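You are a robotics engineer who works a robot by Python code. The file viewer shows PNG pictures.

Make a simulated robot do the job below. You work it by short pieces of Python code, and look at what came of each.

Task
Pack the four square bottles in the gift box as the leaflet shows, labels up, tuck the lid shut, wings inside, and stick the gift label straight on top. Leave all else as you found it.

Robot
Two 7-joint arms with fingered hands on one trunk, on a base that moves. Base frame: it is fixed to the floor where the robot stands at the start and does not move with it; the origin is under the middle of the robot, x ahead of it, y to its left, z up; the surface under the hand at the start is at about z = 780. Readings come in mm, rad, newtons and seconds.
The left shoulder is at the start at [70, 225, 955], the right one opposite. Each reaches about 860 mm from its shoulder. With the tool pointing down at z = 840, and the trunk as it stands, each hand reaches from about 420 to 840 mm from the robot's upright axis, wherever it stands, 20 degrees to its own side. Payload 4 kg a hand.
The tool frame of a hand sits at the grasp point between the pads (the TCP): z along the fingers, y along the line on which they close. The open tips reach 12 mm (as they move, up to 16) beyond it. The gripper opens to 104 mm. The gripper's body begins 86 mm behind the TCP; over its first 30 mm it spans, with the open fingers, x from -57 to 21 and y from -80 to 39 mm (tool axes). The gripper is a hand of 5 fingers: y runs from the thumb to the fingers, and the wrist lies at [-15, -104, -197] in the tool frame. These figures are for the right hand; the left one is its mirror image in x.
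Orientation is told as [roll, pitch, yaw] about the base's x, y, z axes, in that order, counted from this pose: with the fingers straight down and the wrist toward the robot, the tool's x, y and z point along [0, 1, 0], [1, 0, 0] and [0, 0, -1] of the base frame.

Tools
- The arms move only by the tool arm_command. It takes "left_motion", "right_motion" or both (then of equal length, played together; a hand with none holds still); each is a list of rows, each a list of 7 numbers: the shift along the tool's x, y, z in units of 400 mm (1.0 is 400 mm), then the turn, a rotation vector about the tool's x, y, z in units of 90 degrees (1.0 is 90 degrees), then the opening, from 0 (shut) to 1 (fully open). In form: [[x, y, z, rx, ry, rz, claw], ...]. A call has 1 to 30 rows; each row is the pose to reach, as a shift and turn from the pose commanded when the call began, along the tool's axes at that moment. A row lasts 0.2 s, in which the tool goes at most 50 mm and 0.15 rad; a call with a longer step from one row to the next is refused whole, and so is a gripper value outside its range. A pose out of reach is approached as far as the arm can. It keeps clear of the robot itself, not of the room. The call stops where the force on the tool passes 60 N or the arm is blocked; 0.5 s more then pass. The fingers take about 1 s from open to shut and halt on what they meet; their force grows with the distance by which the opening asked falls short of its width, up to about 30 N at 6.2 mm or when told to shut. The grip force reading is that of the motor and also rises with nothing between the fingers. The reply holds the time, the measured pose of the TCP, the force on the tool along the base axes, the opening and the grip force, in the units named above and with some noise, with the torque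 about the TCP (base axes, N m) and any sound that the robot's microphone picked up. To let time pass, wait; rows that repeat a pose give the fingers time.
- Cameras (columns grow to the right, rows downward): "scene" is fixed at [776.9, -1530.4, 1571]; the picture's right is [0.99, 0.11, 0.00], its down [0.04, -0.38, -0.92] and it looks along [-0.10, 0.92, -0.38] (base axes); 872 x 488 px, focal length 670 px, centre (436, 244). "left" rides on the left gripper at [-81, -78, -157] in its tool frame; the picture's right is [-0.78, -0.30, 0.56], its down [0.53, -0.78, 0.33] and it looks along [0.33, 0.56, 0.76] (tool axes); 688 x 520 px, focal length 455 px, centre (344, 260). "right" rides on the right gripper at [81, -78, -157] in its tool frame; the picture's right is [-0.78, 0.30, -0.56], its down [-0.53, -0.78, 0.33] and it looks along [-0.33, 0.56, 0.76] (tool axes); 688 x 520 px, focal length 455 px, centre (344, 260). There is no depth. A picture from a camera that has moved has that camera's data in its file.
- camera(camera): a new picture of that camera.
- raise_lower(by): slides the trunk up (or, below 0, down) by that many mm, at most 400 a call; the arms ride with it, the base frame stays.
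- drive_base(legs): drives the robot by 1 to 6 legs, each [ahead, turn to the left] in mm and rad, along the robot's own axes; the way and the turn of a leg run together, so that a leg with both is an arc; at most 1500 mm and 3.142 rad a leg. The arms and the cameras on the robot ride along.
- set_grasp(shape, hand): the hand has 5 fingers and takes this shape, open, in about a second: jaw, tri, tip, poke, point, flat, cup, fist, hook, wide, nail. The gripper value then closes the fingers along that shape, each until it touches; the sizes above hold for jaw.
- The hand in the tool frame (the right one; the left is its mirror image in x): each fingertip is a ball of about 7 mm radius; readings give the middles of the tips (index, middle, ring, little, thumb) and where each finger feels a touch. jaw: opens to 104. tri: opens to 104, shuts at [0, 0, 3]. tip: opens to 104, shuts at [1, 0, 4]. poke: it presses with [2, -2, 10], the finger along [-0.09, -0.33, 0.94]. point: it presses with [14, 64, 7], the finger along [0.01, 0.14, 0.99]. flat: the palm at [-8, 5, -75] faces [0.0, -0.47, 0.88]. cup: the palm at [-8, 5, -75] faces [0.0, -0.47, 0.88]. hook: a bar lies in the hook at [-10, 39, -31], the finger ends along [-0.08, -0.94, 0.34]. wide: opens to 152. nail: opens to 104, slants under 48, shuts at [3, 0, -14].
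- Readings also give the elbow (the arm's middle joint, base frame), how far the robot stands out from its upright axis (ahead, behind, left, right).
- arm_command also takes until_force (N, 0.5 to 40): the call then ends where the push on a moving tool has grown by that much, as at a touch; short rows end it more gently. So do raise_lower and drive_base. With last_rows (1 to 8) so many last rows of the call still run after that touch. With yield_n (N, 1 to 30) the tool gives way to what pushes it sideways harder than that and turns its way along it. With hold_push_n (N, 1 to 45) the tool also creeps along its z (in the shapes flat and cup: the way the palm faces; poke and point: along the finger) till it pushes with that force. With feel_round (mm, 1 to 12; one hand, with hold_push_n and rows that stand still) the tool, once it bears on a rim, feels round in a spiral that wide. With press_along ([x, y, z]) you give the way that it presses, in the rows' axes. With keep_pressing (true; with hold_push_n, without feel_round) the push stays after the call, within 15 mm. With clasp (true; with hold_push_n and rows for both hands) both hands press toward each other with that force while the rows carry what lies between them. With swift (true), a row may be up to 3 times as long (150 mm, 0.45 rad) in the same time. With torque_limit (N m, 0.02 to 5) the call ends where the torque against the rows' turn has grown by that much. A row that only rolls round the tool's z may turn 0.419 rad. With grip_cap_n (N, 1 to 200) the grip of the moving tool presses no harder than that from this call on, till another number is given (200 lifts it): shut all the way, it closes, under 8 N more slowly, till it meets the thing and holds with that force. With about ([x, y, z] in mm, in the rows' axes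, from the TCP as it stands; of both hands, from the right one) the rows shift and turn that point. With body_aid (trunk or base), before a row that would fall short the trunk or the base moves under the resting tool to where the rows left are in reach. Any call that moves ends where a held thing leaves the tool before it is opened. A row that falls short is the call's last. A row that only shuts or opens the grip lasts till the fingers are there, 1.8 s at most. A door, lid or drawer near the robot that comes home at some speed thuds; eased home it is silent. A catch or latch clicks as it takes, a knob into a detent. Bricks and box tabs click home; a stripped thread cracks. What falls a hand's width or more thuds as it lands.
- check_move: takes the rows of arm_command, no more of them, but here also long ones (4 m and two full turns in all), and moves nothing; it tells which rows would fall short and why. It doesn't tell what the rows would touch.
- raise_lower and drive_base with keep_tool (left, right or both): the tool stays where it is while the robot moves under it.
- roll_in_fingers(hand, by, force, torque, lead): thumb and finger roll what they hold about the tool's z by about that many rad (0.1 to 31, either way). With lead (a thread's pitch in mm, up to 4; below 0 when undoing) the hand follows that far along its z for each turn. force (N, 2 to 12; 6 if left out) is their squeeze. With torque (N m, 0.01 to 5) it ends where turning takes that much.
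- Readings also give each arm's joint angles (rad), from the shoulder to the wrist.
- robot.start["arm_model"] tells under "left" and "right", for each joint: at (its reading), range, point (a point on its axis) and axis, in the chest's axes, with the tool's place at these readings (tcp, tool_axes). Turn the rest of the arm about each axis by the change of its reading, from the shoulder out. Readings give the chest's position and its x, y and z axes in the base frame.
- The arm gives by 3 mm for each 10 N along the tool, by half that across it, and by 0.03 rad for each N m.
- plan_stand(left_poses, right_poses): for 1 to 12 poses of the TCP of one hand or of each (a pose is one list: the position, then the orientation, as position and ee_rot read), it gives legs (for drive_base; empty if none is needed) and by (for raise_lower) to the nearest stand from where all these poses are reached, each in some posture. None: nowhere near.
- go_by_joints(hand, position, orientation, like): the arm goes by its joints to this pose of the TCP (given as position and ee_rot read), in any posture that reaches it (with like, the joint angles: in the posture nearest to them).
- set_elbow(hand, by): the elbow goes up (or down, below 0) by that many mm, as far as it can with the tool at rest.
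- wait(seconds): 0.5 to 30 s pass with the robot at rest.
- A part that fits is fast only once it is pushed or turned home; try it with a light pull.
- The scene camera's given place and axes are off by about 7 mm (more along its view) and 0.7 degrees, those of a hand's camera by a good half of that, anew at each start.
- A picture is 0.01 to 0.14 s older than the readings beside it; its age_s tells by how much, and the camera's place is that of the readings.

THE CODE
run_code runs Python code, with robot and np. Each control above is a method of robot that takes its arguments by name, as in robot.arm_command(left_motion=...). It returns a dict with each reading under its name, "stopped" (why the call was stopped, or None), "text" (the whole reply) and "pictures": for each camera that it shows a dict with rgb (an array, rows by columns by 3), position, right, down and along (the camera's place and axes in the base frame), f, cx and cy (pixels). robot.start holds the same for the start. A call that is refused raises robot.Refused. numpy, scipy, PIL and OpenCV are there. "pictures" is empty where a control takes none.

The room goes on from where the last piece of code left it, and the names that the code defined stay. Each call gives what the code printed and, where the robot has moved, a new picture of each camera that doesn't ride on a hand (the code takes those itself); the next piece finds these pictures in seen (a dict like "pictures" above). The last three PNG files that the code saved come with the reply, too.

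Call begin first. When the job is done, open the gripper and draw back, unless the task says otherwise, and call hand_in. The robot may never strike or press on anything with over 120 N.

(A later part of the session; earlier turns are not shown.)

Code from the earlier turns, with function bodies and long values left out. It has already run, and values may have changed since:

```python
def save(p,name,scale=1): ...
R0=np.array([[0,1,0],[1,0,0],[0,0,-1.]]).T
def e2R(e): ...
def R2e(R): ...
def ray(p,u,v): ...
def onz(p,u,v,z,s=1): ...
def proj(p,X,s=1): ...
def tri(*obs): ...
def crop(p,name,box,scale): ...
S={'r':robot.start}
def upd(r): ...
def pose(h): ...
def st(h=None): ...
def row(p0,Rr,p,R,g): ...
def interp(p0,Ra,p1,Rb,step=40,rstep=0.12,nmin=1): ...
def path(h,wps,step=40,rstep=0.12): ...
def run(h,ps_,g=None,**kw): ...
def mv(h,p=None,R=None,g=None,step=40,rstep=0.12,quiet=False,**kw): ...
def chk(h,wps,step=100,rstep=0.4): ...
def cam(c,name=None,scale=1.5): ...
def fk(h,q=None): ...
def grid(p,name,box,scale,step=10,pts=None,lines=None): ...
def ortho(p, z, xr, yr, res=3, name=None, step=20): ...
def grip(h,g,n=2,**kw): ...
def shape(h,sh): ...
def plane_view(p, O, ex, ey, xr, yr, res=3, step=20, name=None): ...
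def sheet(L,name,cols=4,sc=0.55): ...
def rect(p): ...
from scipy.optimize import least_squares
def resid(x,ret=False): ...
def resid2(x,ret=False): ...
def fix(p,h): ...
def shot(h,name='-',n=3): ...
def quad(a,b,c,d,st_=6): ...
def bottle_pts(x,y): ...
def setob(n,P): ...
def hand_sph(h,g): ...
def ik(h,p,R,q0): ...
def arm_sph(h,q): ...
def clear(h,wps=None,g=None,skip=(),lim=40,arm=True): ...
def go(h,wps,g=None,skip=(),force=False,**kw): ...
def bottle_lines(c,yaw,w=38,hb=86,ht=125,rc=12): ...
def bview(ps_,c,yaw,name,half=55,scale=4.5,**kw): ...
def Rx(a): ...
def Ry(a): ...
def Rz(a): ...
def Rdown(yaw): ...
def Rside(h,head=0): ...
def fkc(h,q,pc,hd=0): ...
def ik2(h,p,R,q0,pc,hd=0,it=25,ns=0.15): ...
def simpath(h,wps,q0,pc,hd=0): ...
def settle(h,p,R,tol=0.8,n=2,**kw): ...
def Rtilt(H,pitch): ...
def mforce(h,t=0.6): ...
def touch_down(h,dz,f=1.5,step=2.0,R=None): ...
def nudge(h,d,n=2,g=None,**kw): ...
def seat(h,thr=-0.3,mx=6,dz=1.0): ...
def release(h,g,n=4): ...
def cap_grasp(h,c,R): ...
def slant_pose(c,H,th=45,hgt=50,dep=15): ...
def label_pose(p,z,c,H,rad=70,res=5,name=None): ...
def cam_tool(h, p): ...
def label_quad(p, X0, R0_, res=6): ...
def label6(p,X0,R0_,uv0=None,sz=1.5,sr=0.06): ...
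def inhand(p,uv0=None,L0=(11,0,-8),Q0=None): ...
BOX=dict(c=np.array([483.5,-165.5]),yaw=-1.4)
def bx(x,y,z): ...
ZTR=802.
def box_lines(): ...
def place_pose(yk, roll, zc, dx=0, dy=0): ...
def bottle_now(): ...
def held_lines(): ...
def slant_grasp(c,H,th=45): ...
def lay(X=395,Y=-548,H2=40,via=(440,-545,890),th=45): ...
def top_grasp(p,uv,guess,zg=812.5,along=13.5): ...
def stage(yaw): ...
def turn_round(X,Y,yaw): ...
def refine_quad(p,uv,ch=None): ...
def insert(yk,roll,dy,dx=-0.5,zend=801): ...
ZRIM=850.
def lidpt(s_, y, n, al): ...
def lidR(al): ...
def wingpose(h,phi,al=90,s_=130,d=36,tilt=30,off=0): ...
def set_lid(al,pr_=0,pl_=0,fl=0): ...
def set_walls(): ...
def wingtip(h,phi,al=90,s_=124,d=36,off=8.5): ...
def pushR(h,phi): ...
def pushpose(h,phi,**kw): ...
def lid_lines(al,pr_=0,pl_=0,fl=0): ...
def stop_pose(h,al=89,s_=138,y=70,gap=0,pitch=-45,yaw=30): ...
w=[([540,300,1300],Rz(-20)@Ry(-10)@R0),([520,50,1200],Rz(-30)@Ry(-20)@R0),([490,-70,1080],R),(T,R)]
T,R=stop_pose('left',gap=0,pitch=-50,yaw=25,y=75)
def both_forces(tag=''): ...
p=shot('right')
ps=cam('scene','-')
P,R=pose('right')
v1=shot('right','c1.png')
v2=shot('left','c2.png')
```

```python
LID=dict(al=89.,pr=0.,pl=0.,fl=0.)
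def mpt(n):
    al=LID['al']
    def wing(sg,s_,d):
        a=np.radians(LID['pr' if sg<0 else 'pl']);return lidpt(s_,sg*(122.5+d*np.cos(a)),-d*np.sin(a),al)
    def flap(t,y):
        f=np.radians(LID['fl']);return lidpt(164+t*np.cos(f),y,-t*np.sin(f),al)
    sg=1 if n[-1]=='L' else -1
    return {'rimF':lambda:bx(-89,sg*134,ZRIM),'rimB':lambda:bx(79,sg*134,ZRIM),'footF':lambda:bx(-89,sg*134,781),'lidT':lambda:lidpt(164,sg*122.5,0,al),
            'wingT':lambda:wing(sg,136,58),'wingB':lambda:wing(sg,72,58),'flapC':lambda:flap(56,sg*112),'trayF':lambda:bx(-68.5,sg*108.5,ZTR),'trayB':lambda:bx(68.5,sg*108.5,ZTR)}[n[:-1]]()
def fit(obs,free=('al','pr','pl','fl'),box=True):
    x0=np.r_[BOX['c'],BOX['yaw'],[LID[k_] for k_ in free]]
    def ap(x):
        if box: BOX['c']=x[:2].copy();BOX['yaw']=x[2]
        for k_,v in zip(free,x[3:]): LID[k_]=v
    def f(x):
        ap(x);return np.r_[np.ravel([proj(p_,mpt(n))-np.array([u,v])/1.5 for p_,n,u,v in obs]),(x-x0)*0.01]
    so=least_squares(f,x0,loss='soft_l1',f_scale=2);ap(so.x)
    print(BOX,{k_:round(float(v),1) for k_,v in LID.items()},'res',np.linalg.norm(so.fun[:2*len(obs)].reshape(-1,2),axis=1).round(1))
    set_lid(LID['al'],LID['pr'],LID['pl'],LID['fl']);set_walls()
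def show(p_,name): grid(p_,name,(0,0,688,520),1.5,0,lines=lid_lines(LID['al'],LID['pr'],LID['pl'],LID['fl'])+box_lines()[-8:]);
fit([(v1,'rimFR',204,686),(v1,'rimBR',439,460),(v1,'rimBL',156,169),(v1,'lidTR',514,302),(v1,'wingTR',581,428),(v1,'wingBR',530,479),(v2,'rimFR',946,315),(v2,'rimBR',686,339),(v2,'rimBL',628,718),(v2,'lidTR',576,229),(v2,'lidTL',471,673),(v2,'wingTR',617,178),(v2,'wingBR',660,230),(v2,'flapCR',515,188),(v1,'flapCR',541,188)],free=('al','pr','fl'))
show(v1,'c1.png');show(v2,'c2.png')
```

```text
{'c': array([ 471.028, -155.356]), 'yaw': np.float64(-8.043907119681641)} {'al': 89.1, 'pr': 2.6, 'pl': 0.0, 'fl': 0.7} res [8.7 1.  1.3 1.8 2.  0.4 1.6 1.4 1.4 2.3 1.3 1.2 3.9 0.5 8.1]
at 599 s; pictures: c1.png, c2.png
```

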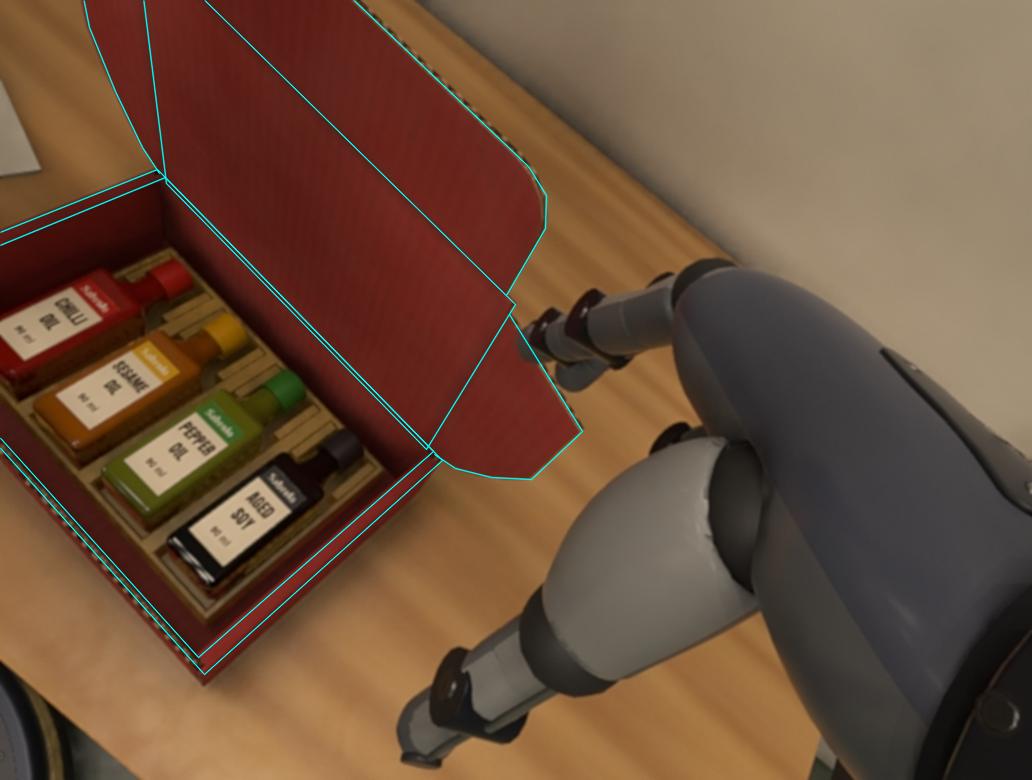

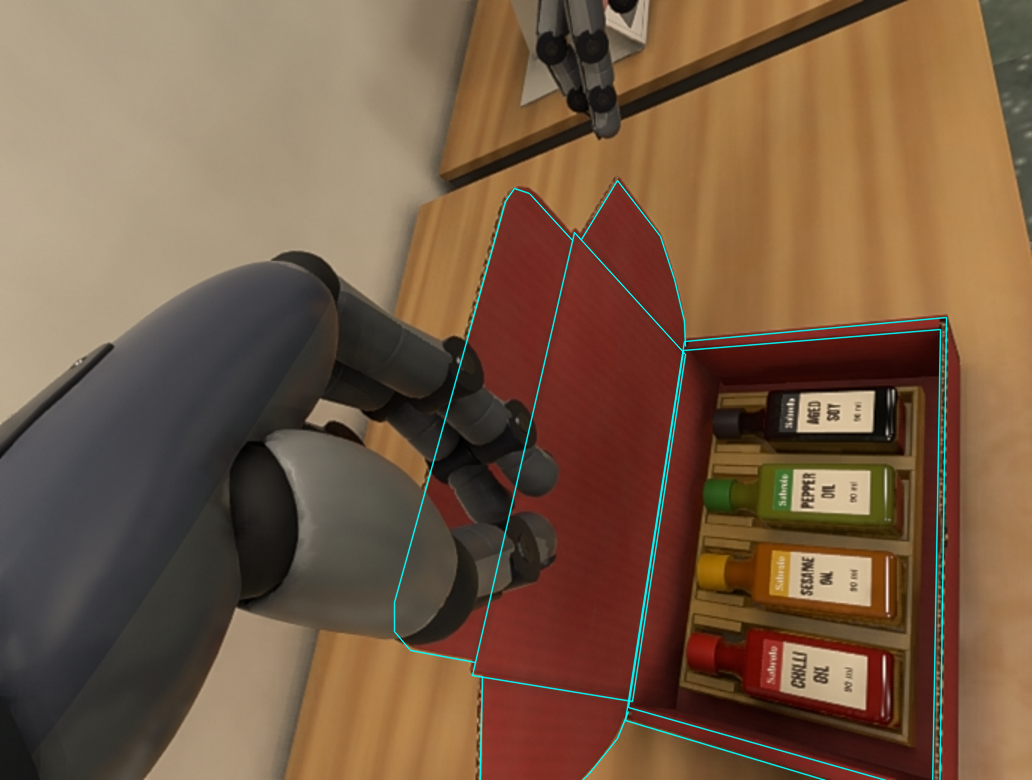

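```python
def wp(h,side,phi,tilt,s_=128,d=36,al=89,flip=0):
    sg=-1 if side=='R' else 1
    Rw=lidR(al)@Rz(sg*phi)
    return lidpt(s_,sg*122.5,0,al)+Rw@np.array([0,sg*d,0]),Rw@Rx(-sg*tilt)@Rz(flip)@R0
for h,side in (('right','R'),('left','L'),('right','L')):
  q0=np.array(S['r'][h+'_joint angles'])
  for cx,cz in ((27,1100),(27,1240),(27,1380),(130,1240),(130,1380)):
    for t0,t1 in ((10,10),(10,35),(35,35),(60,60)):
        A=[0,30,60,80,90,100,110,120,130,140]
        o=simpath(h,[wp(h,side,a,t0+(t1-t0)*min(a/90,1)) for a in A],q0,np.array([cx,0,cz]))
        ok=[a for a,(q,e,m) in zip(A,o) if e<3]
        print(h,side,cx,cz,t0,t1,'ok',ok[:1],ok[-1:],len(ok))
```

```text
right R 27 1100 10 10 ok [0] [90] 5
right R 27 1100 10 35 ok [0] [60] 3
right R 27 1100 35 35 ok [0] [60] 3
right R 27 1100 60 60 ok [0] [30] 2
right R 27 1240 10 10 ok [0] [60] 3
right R 27 1240 10 35 ok [0] [60] 3
right R 27 1240 35 35 ok [0] [120] 5
right R 27 1240 60 60 ok [0] [30] 2
right R 27 1380 10 10 ok [0] [60] 3
right R 27 1380 10 35 ok [0] [140] 10
right R 27 1380 35 35 ok [0] [140] 10
right R 27 1380 60 60 ok [0] [140] 9
right R 130 1240 10 10 ok [0] [0] 1
right R 130 1240 10 35 ok [0] [0] 1
right R 130 1240 35 35 ok [0] [0] 1
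right R 130 1240 60 60 ok [0] [140] 7
right R 130 1380 10 10 ok [0] [60] 3
right R 130 1380 10 35 ok [0] [140] 10
right R 130 1380 35 35 ok [0] [140] 10
right R 130 1380 60 60 ok [] [] 0
left L 27 1100 10 10 ok [0] [100] 6
left L 27 1100 10 35 ok [0] [60] 3
left L 27 1100 35 35 ok [0] [60] 3
left L 27 1100 60 60 ok [0] [80] 4
left L 27 1240 10 10 ok [0] [90] 5
left L 27 1240 10 35 ok [0] [60] 3
left L 27 1240 35 35 ok [0] [60] 3
left L 27 1240 60 60 ok [0] [90] 5
left L 27 1380 10 10 ok [0] [60] 3
left L 27 1380 10 35 ok [0] [90] 5
left L 27 1380 35 35 ok [0] [90] 5
left L 27 1380 60 60 ok [0] [100] 6
left L 130 1240 10 10 ok [0] [60] 3
left L 130 1240 10 35 ok [0] [30] 2
left L 130 1240 35 35 ok [0] [80] 3
left L 130 1240 60 60 ok [0] [90] 5
left L 130 1380 10 10 ok [0] [30] 2
left L 130 1380 10 35 ok [0] [90] 5
left L 130 1380 35 35 ok [0] [90] 5
left L 130 1380 60 60 ok [0] [100] 6
right L 27 1100 10 10 ok [0] [140] 10
right L 27 1100 10 35 ok [0] [140] 10
right L 27 1100 35 35 ok [0] [140] 10
right L 27 1100 60 60 ok [0] [140] 10
right L 27 1240 10 10 ok [0] [140] 10
right L 27 1240 10 35 ok [0] [140] 10
right L 27 1240 35 35 ok [0] [140] 10
right L 27 1240 60 60 ok [0] [140] 10
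right L 27 1380 10 10 ok [0] [140] 10
right L 27 1380 10 35 ok [0] [140] 10
right L 27 1380 35 35 ok [0] [140] 10
right L 27 1380 60 60 ok [0] [140] 10
right L 130 1240 10 10 ok [0] [140] 10
right L 130 1240 10 35 ok [0] [140] 10
right L 130 1240 35 35 ok [0] [120] 8
right L 130 1240 60 60 ok [0] [140] 10
right L 130 1380 10 10 ok [0] [140] 10
right L 130 1380 10 35 ok [0] [130] 9
right L 130 1380 35 35 ok [0] [140] 10
right L 130 1380 60 60 ok [60] [140] 8
at 599 s; pictures: none, as the robot has not moved
```

```python
go('left',[([520,120,1200],Rz(-50)@R0)])
r=upd(robot.raise_lower(by=140,keep_tool='both'));st();print(r['chest position'])
for tilt in (30,40):
    T,R=wp('right','R',0,tilt)
    w=[(T-R[:,2]*60,R),(T,R)]+[wp('right','R',a,tilt) for a in range(15,141,15)]
    print(chk('right',w,rstep=0.3).split('\n')[0]);clear('right',w,g=10,skip=['wingR'])
    o=simpath('right',w,np.array(r['right_joint angles']),np.array(r['chest position']))
    for q,e,m in o: print(q.round(2),round(e))
```

```text
left t=600.8 p [ 518.8  119.7 1200.2] e [-0.004  0.001 -0.871] F [-0.3  0.2 -0.4] T [-0.01  0.02  0.02] gap 2.5 gf 0.1 | stop: None
clear: {} ikerr 0.0 elbow [ 290.  465. 1367.] q [ 2.15  0.87 -1.81  1.93  1.88 -1.    0.19]
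left t=603.5 p [ 518.5  118.2 1199.6] e [-0.002  0.001 -0.871] F [ 0.5 -0.6 -0.1] T [-0.01  0.04  0.01] gap 2.5 gf 0.0 | stop: None
right t=603.5 p [ 430.1 -329.7 1057.3] e [0.246 0.    0.255] F [ 0.4 -0.8 -0.4] T [-0.01  0.02  0.  ] gap 103.7 gf 0.0 | stop: None
[26.4, 0.4, 1379.9]
right hand would fall short: row 12 (row 12: the arm would meet the robot's body; short by 7.0 mm and 0.192 rad; another posture of the arm reaches the last pose; with body_aid the robot looks for a place from which the rows are in reach)
clear: {('hand', 'lid'): (1.8, 'wp', 34, 'sph', 17), ('arm', 'lid'): (24.9, 'wp', 34, 'sph', 23)} ikerr 0.1 elbow [ 216. -129. 1087.] q [ 0.33 -0.29 -0.03  1.47 -1.1  -2.01  2.45]
[ 0.7   1.44 -1.23  1.84  1.28 -0.28  0.79] 0
[ 0.58  1.3  -1.18  1.78  0.92 -0.26  1.07] 0
[ 0.2   1.25 -0.8   1.92  0.33 -0.51  1.71] 0
[ 0.03  1.13 -0.62  2.03  0.12 -0.83  1.95] 0
[-0.05  0.93 -0.5   2.1  -0.03 -1.15  2.02] 0
[-0.07  0.66 -0.42  2.11 -0.21 -1.42  2.02] 0
[-0.06  0.35 -0.33  2.06 -0.47 -1.59  1.97] 0
[-0.03  0.04 -0.23  1.96 -0.76 -1.66  1.95] 0
[ 0.05 -0.17 -0.14  1.83 -0.99 -1.72  2.05] 0
[ 0.18 -0.29 -0.06  1.66 -1.13 -1.83  2.22] 0
[ 0.33 -0.37  0.06  1.47 -1.21 -1.93  2.41] 0
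right hand would fall short: row 12 (row 12: the arm would meet the robot's body; short by 3.0 mm and 0.087 rad; another posture of the arm reaches the last pose; with body_aid the robot looks for a place from which the rows are in reach)
clear: {('hand', 'lid'): (7.0, 'wp', 33, 'sph', 17), ('arm', 'lid'): (18.2, 'wp', 33, 'sph', 23)} ikerr 8.2 elbow [ 204. -148. 1077.] q [ 0.28 -0.22 -0.17  1.45  2.04  2.01 -0.51]
[ 0.14  1.37 -0.65  1.72  2.06 -0.29  0.  ] 0
[ 0.24  1.23 -0.79  1.68  1.77 -0.23  0.21] 0
[-0.15  1.1  -0.36  1.85  0.62 -0.36  1.32] 0
[-0.31  0.79 -0.1   1.99  0.27 -0.65  1.49] 0
[-0.32  0.48 -0.03  2.08 -0.04 -0.88  1.57] 0
[-0.29  0.21 -0.03  2.11 -0.37 -1.04  1.66] 0
[-0.24  0.03 -0.09  2.07 -0.68 -1.2   1.83] 0
[-0.15 -0.08 -0.16  1.98 -0.91 -1.39  2.04] 0
[-0.03 -0.17 -0.18  1.84 -1.08 -1.59  2.22] 0
[ 0.11 -0.27 -0.13  1.66 -1.19 -1.75  2.39] 0
[ 0.27 -0.35 -0.02  1.45 -1.27 -1.88  2.57] 0
at 603 s; pictures: scene
```

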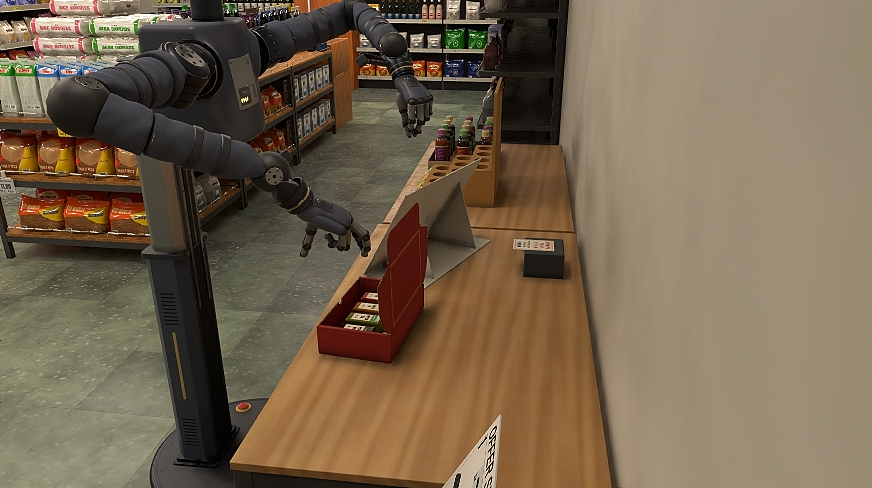

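```python
T,R=wp('right','R',2.6,35,s_=126)
go('right',[(T-R[:,2]*55,R)],g=36/104,skip=['wingR'])
r=mv('right',T,R,step=6,until_force=3)
r=grip('right',0,n=3,grip_cap_n=20);st('right');print(r['right_fingertips'],r.get('right_touch'))
def ft(h,tag=''):
    Ts=[]
    r=upd(robot.wait(seconds=0.6));print(tag,'F',np.array(r[h+'_mean force']),'T',np.array(r[h+'_wrist_torque']),'gap',r[h+'_finger_gap'],r.get(h+'_touch'))
ft('right')
for a in (15,30,45,60):
    r=mv('right',*wp('right','R',a,35,s_=126),step=5,rstep=0.06,quiet=True,until_force=6);ft('right',a)
    if r['stopped']: print(r['stopped']);break
p=shot('right','c1.png');ps=cam('scene','-');crop(ps,'c2.png',(300,180,500,380),4)
```

```text
right t=605.0 p [ 516.5 -354.2 1021. ] e [ 0.62  -0.016 -0.189] F [ 0.  -0.2  0.5] T [ 0.   -0.02  0.03] gap 32.6 gf 0.1 | stop: None
clear: {} ikerr 0.0 elbow [ 142. -549. 1338.] q [ 0.77  1.44 -1.38  1.8   1.47 -0.14  0.68]
right t=607.6 p [ 520.2 -322.1  975.5] e [ 0.611 -0.016 -0.186] F [-0.1 -0.1  0.2] T [ 0.   -0.01  0.  ] gap 35.9 gf 0.1 | stop: None
right t=609.9 p [ 520.8 -321.7  977.3] e [ 0.611 -0.018 -0.187] F [0.5 2.1 0.7] T [ 0.02 -0.04  0.02] gap 1.9 gf 19.9 | stop: None
[[4.5, 4.8, 2.7], [-8.7, 5.8, 2.9], [-24.8, -7.8, -60.2], [-36.1, -7.3, -66.3], [-1.2, -7.2, 1.9]] [[4.6, -0.1, 3.8], [-8.7, 0.1, 1.8], None, None, [0.1, -1.6, 1.9]]
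 F [1.05 1.98 0.5 ] T [ 0.04 -0.02  0.01] gap 1.5 [[0.5, 1.0, 3.9], [-8.0, 0.8, 1.8], None, None, [-0.1, -3.6, 1.6]]
15 F [ 0.64 -0.44  2.33] T [ 0.03 -0.01 -0.02] gap 0.6 [[7.5, -0.8, 3.8], [-9.7, 2.5, 2.2], None, None, [0.1, -3.2, 1.6]]
30 F [ 0.52 -1.62  0.67] T [ 0.01 -0.1   0.07] gap 1.5 [[4.5, -0.7, 3.0], [-13.8, 2.7, 3.0], None, None, [-2.0, -3.2, 2.2]]
45 F [ 0.6  -3.38  0.65] T [-0.04 -0.05  0.04] gap 1.3 [[5.3, -1.3, 3.5], [-11.9, 4.7, 3.6], None, None, [-1.6, -3.1, 1.7]]
60 F [ 0.18 -2.56  0.  ] T [-0.03  0.    0.02] gap 0.0 [[9.8, -1.6, 2.6], [-7.8, 3.4, 1.8], None, None, [1.4, -2.9, 3.0]]
at 619 s; pictures: scene, c1.png, c2.png
```

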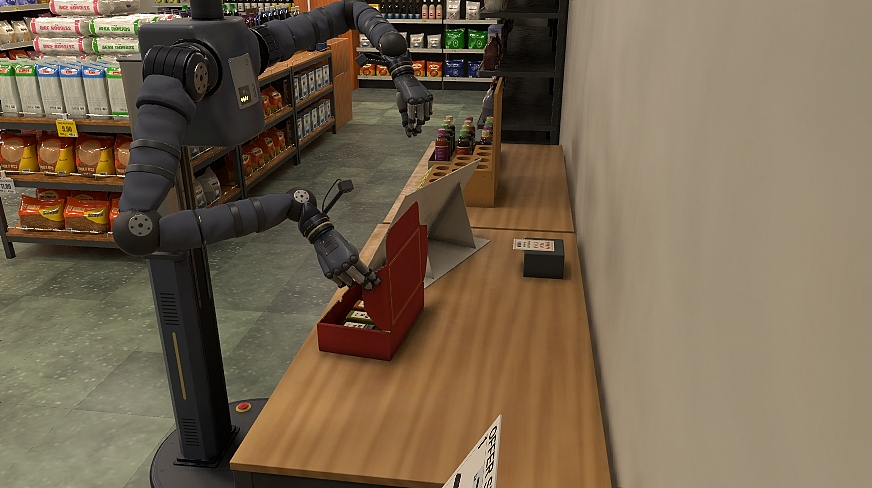

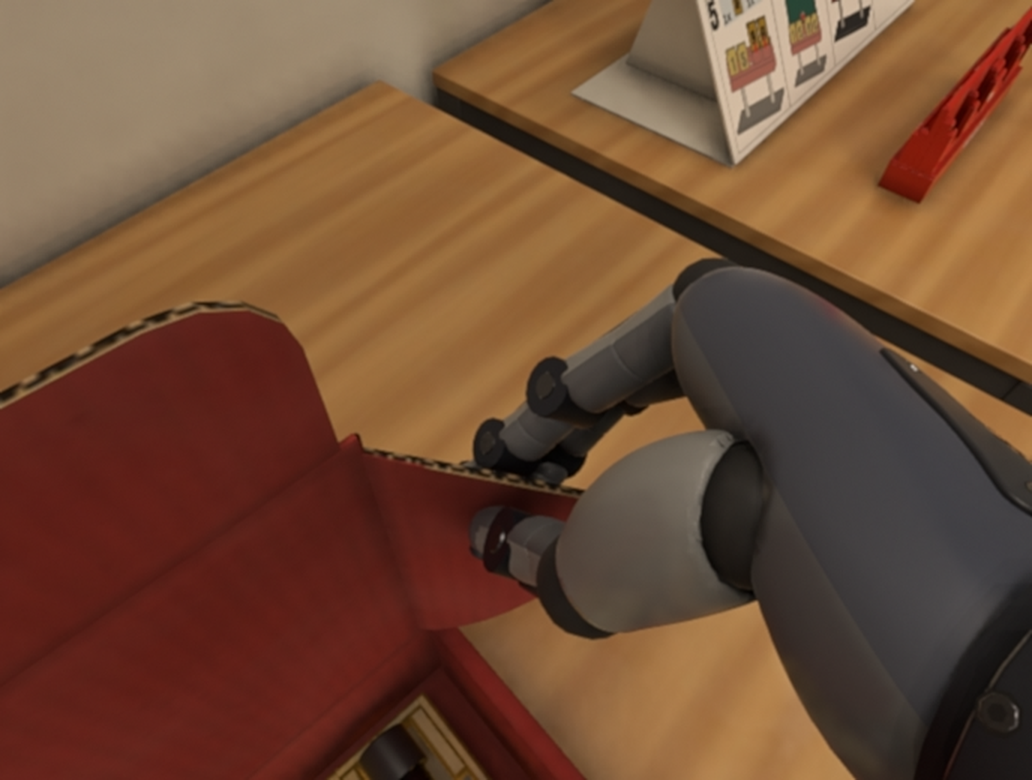

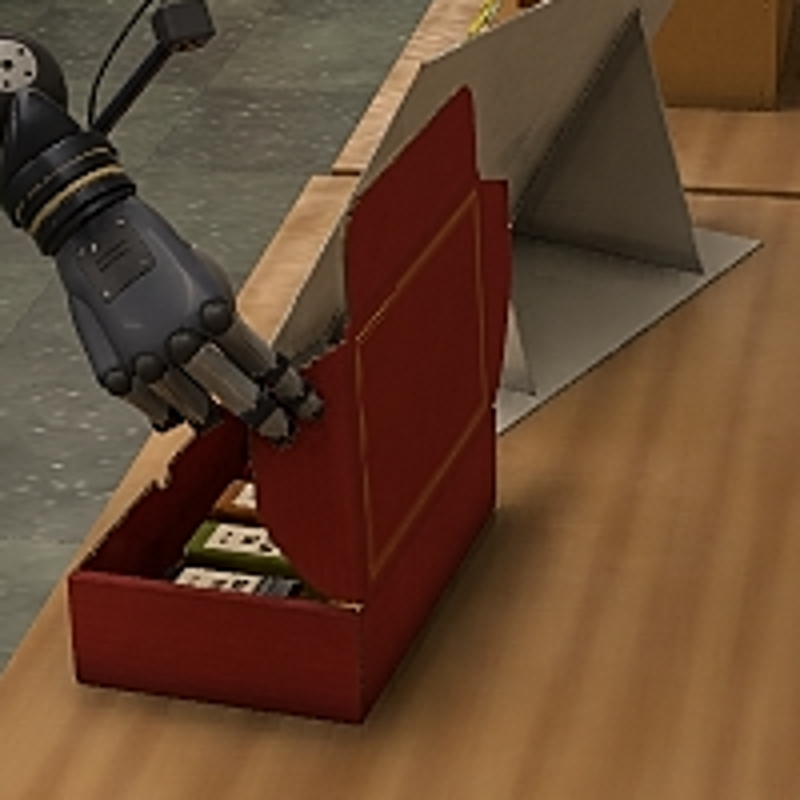

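```python
v2=shot('left','c2.png')
for a in (75,90,105,120):
    T,_=wp('right','R',a,35,s_=126);_,R=wp('right','R',min(a+8,124),35,s_=126)
    if 'every' not in chk('right',[(T,R)]).split('\n')[0]: print('limit at',a);break
    r=mv('right',T,R,step=5,rstep=0.06,quiet=True,until_force=6);ft('right',a)
    if r['stopped']: print(r['stopped']);break
clear('right',skip=['wingR'])
p=shot('right','c1.png');ps=cam('scene','-');crop(ps,'c3.png',(300,180,500,380),4)
```

```text
75 F [ 0.33  0.2  -0.06] T [-0.06 -0.04  0.14] gap 0.8 [[0.0, 3.0, 3.2], [-4.4, 4.6, 1.4], None, None, [1.5, -4.4, 2.9]]
90 F [-0.06  1.55  1.89] T [-0.08  0.02  0.16] gap 0.9 [[6.6, -2.4, 2.2], [-8.8, 3.2, 2.3], None, None, [2.4, -4.3, 2.9]]
105 F [-1.16  1.92  5.62] T [-0.01  0.05  0.15] gap 1.2 [[6.5, -1.7, 1.6], [-10.8, 4.1, 2.4], None, None, [2.8, -3.5, 2.3]]
120 F [-1.51  1.43  6.75] T [-0.02  0.07  0.13] gap 1.2 [[7.2, -2.0, 1.4], [-9.0, 2.8, 2.2], None, None, [1.3, -3.2, 3.2]]
clear: {('hand', 'lid'): (19.3, 'wp', 0, 'sph', 15)} ikerr 0.0 elbow [ 186. -195. 1066.] q [ 0.22 -0.07 -0.3   1.6  -0.91 -2.02  2.5 ]
at 627 s; pictures: scene, c2.png, c1.png, c3.png
```

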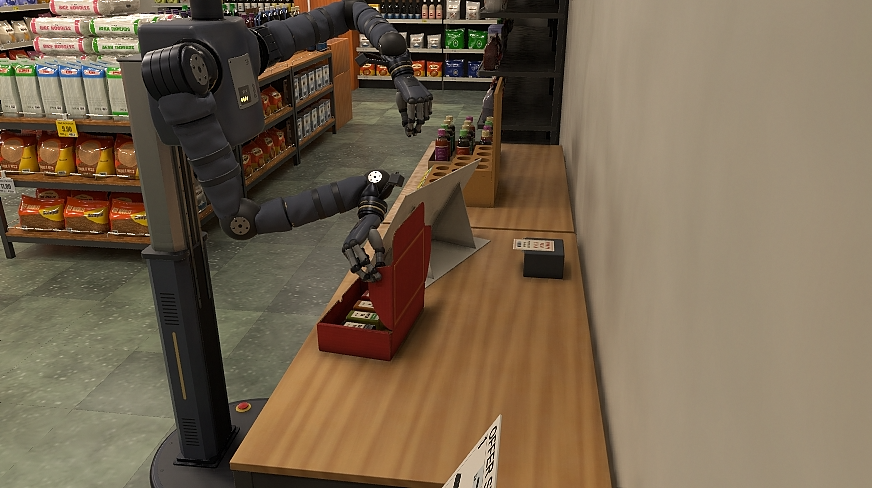

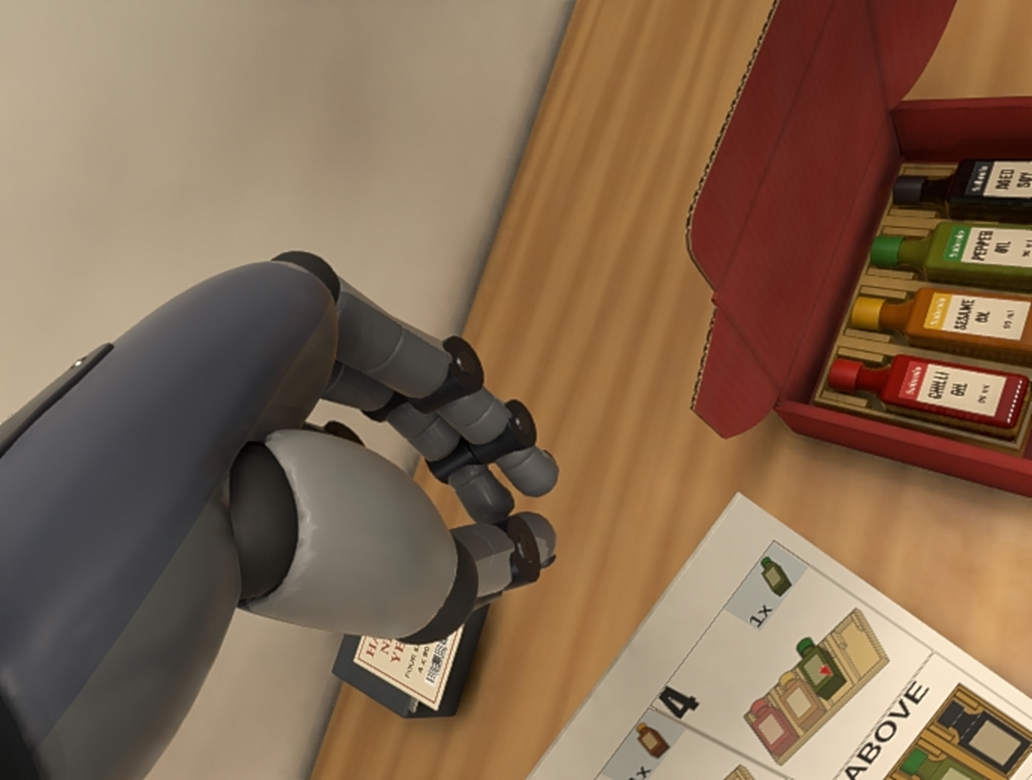

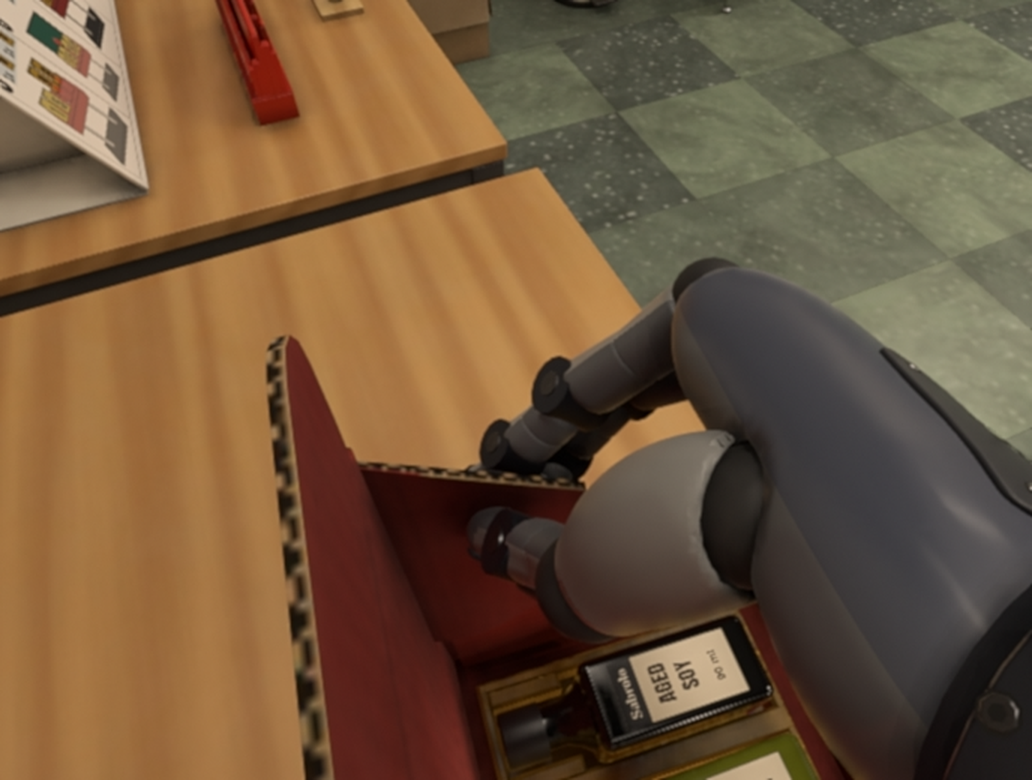

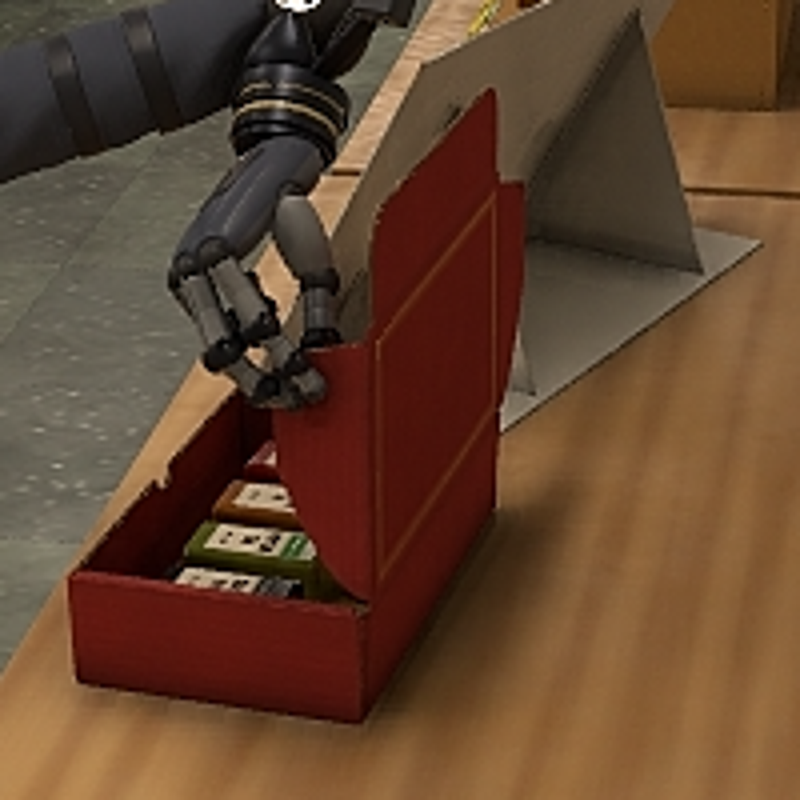

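```python
nudge('right',[0,0,1.5],1)
upd(robot.wait(seconds=4));ft('right')
release('right',60/104,n=4)
P,R=pose('right')
mv('right',P-R[:,2]*60,None,step=12)
go('right',[([430,-300,1070],Rz(-70)@Rx(25)@R0),([430,-330,1060],e2R([0.25,0.0,0.25]))],g=1.0)
go('left',[([460,-80,1130],Rz(-65)@Ry(-5)@R0)])
upd(robot.wait(seconds=0.5));v1=shot('right','c1.png');v2=shot('left','c2.png')
```

```text
F [-0.49  2.31  3.76] T [-0.08  0.06  0.16] gap 0.4 [[7.0, -2.4, 2.4], [-10.0, 2.4, 2.6], None, None, [2.2, -4.1, 3.2]]
right t=636.7 p [ 492.3 -258.   991.7] e [ 0.624  0.006 -2.31 ] F [-0.2  0.  -0.3] T [-0.02 -0.02 -0.02] gap 58.0 gf 0.0 | stop: None
right t=641.9 p [ 430.1 -332.3 1059.8] e [ 0.25  -0.006  0.246] F [-0.3 -0.1 -0.6] T [0.01 0.01 0.05] gap 102.2 gf 0.2 | stop: None
clear: {} ikerr 0.0 elbow [  53. -530. 1265.] q [-0.5   1.17  0.26  2.14  1.24 -0.86  0.22]
left t=643.6 p [ 458.3  -82.6 1130.3] e [-0.001 -0.081 -1.134] F [ 1.4  0.  -0.2] T [ 0.01 -0.01  0.03] gap 2.5 gf 0.0 | stop: None
clear: {} ikerr 0.0 elbow [ 409.  327. 1421.] q [ 1.71  0.37 -1.94  2.    1.03 -0.63  0.8 ]
at 644 s; pictures: scene, c1.png, c2.png
```

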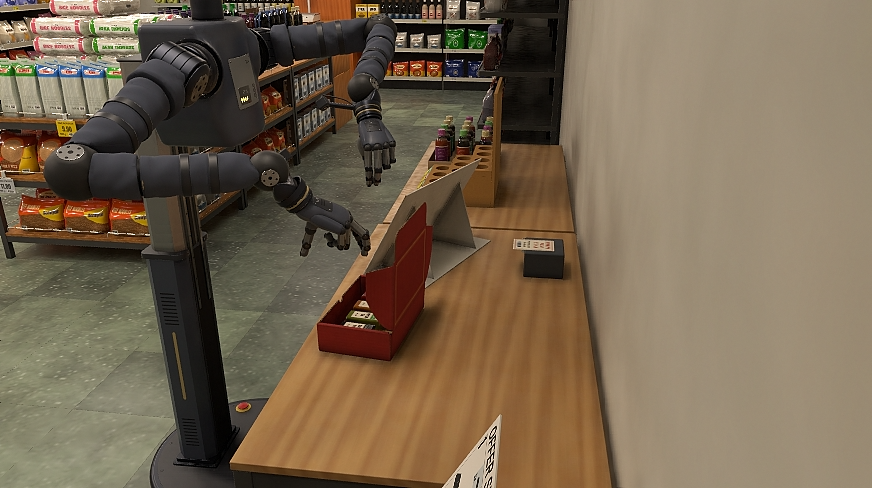

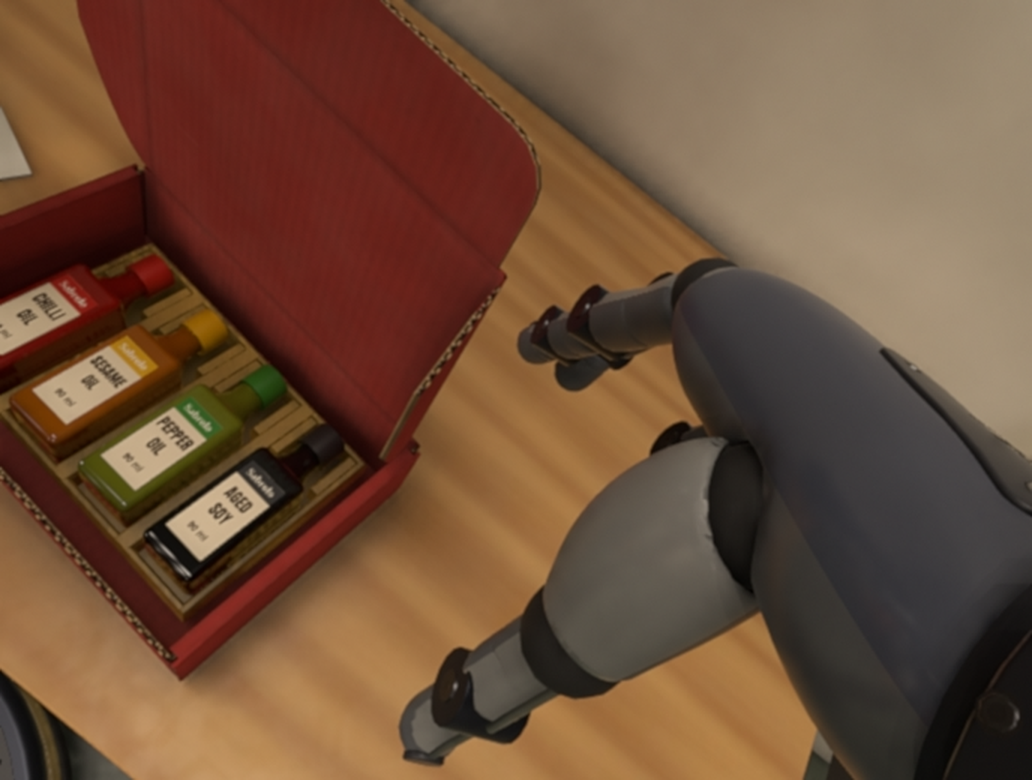

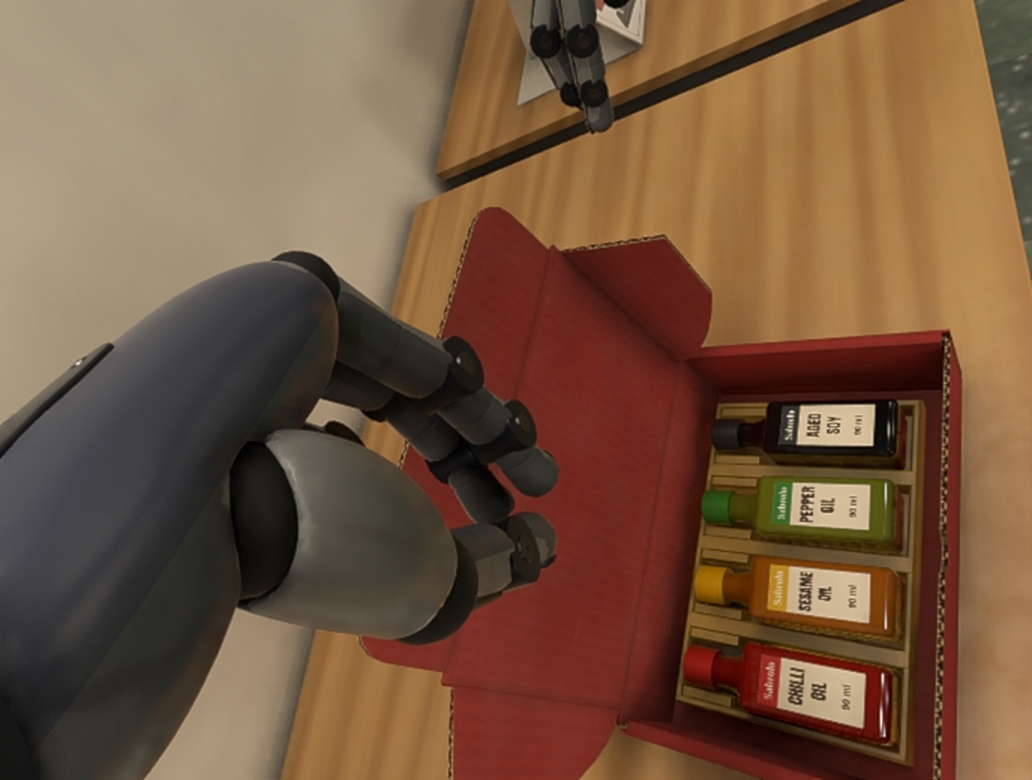

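```python
LID['pr']=80
fit([(v1,'rimFR',180,678),(v1,'rimBR',420,453),(v1,'rimBL',135,164),(v1,'lidTR',507,275),(v1,'wingTR',415,395),(v1,'wingBR',383,458),(v2,'rimFR',948,330),(v2,'rimBL',618,729),(v2,'lidTR',553,245),(v2,'lidTL',442,685),(v2,'wingTR',665,236),(v2,'wingBR',712,290),(v2,'flapCR',492,208),(v2,'flapCL',360,642)],free=('al','pr','fl'))
show(v1,'c1.png');show(v2,'c2.png')
```

```text
{'c': array([ 470.951, -147.174]), 'yaw': np.float64(-8.617917257399636)} {'al': 94.1, 'pr': 79.5, 'pl': 0.0, 'fl': 2.8} res [8.1 1.8 1.6 2.9 2.7 1.3 1.9 3.6 1.2 1.3 1.2 2.4 2.  1.4]
at 644 s; pictures: c1.png, c2.png
```

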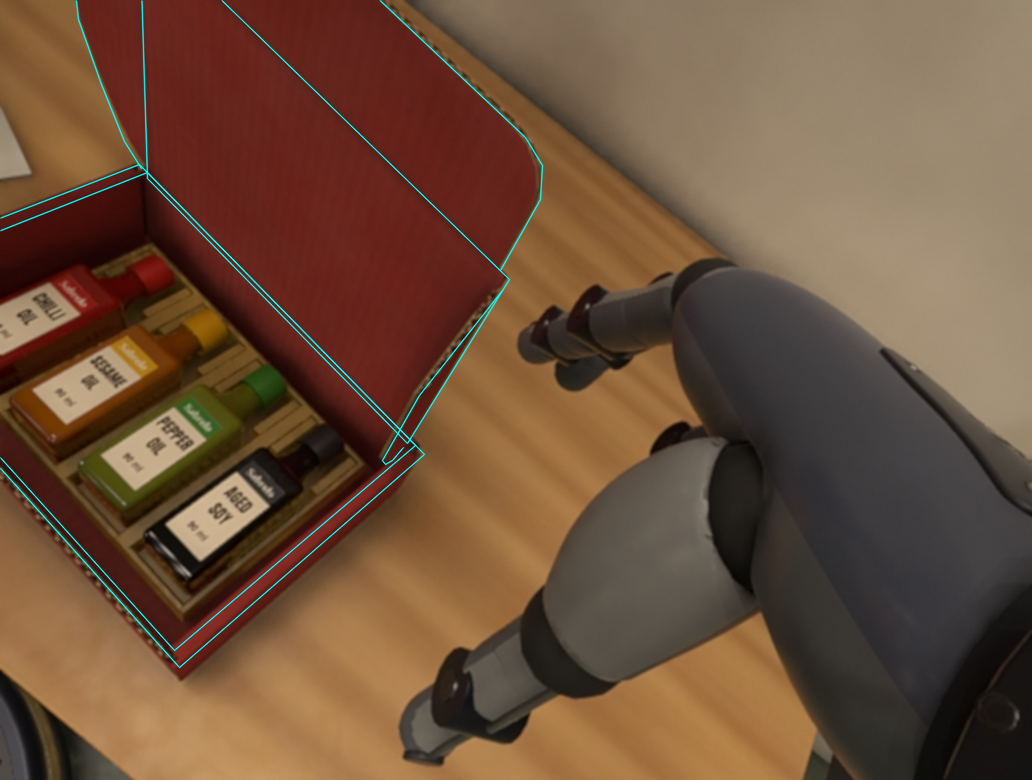

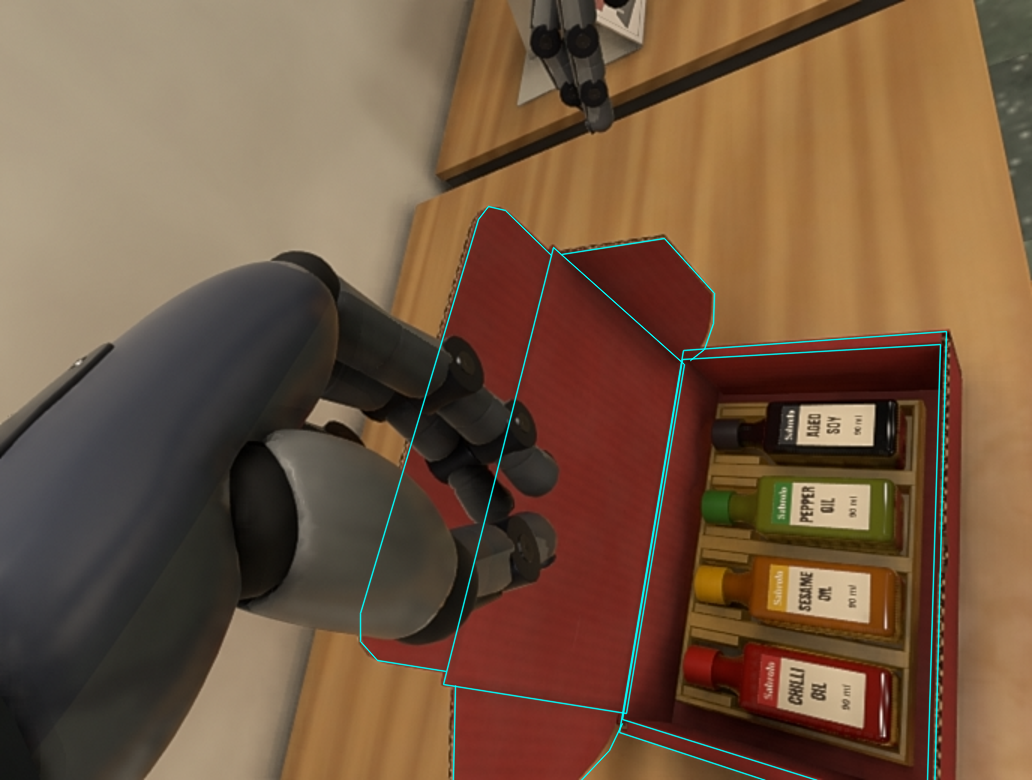

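```python
go('left',[([520,120,1200],Rz(-50)@R0)])
AL=93
for tilt in (35,45):
    T,R=wp('right','R',80,tilt,s_=122,d=40,al=AL,flip=180)
    w=[([440,-340,1060],Rz(50)@Ry(-10)@R0),(T-R[:,2]*55,R),(T,R)]+[wp('right','R',a,tilt,s_=122,d=40,al=AL,flip=180) for a in (95,110,125,140)]
    print(chk('right',w,rstep=0.3).split('\n')[0]);clear('right',w,g=10,skip=['wingR'])
```

```text
left t=645.8 p [ 521.6  120.6 1200.7] e [ 0.     0.002 -0.869] F [-0.6  0.7  0.3] T [ 0.01 -0.02  0.  ] gap 2.5 gf 0.0 | stop: None
clear: {} ikerr 0.0 elbow [ 306.  467. 1466.] q [ 1.98  0.88 -2.03  2.04  1.55 -0.71  0.32]
every row is in reach
clear: {('hand', 'lid'): (-0.7, 'wp', 27, 'sph', 11)} ikerr 0.0 elbow [  95. -290. 1061.] q [-0.07  0.21 -0.18  2.04 -0.08 -1.17 -0.49]
every row is in reach
clear: {('hand', 'lid'): (1.7, 'wp', 28, 'sph', 5)} ikerr 0.0 elbow [  66. -192. 1058.] q [-0.15 -0.1  -0.04  2.03 -0.3  -0.97 -0.8 ]
at 646 s; pictures: scene
```

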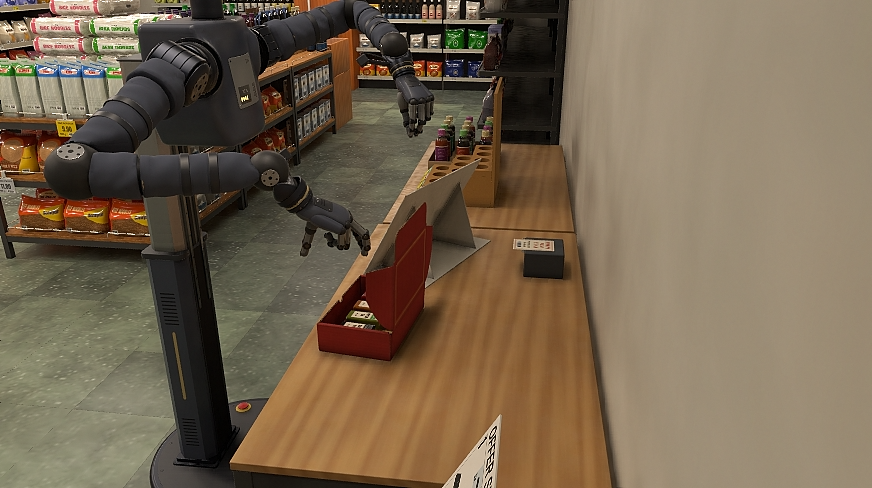

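```python
r=upd(robot.raise_lower(by=-110,keep_tool='both'));print(r['chest position'])
tilt=42
T,R=wp('right','R',80,tilt,s_=122,d=38,al=AL,flip=180)
w=[([440,-340,1060],Rz(50)@Ry(-10)@R0),(T-R[:,2]*55,R),(T,R)]+[wp('right','R',a,tilt,s_=122,d=38,al=AL,flip=180) for a in (95,110,125,135)]
t=chk('right',w,rstep=0.3).split('\n')[0];print(t);clear('right',w,g=10,skip=['wingR'])
if 'every' in t:
    go('right',w[:2],g=34/104,skip=['wingR'])
    r=mv('right',T,R,step=6,until_force=3)
    p=shot('right','c2.png')
    r=grip('right',0,n=3,grip_cap_n=20);ft('right')
    for a in (95,110,122):
        T,_=wp('right','R',a,tilt,s_=122,d=38,al=AL,flip=180);_,R=wp('right','R',a+8,tilt,s_=122,d=38,al=AL,flip=180)
        r=mv('right',T,R,step=5,rstep=0.06,quiet=True,until_force=6);ft('right',a)
        if r['stopped']: print(r['stopped']);break
    p=shot('right','c1.png');v2=shot('left','c3.png')
```

```text
[26.3, 0.2, 1275.5]
every row is in reach
clear: {('hand', 'lid'): (3.9, 'wp', 26, 'sph', 5)} ikerr 0.0 elbow [ 142. -357.  976.] q [ 0.09  0.43 -0.28  2.28  0.02 -1.44 -0.42]
right t=651.3 p [ 462.5 -282.1 1016.5] e [-0.68  -0.011  1.59 ] F [ 0.   0.3 -0.2] T [-0.05  0.02 -0.05] gap 32.9 gf 0.0 | stop: None
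clear: {} ikerr 0.0 elbow [  76. -529. 1148.] q [-0.31  1.17  0.2   2.22  1.57 -0.86 -1.42]
right t=654.0 p [ 500.2 -282.1  974.5] e [-0.677 -0.011  1.599] F [ 0.5 -0.7  0.5] T [0.03 0.   0.  ] gap 32.9 gf 0.1 | stop: None
 F [0.54 0.34 0.1 ] T [0.01 0.01 0.05] gap 0.0 [[7.4, -0.2, 4.2], [-8.4, 1.2, 3.9], None, None, [1.0, -1.8, 2.2]]
95 F [0.32 1.15 0.52] T [ 0.01 -0.02  0.08] gap 0.0 [[5.9, -0.2, 3.8], [-6.9, 2.0, 4.3], None, None, [-0.6, -3.0, 2.1]]
110 F [ 0.55  1.17 -0.08] T [-0.02  0.02  0.11] gap 0.0 [[8.2, 0.2, 4.3], [-9.8, 1.2, 4.2], None, None, [1.2, -3.7, 1.7]]
122 F [ 0.12 -0.07  0.05] T [0.01 0.   0.12] gap 0.0 [[7.8, 0.0, 4.1], [-11.0, 2.1, 3.3], None, None, [-0.6, -3.0, 2.0]]
at 664 s; pictures: scene, c2.png, c1.png, c3.png
```

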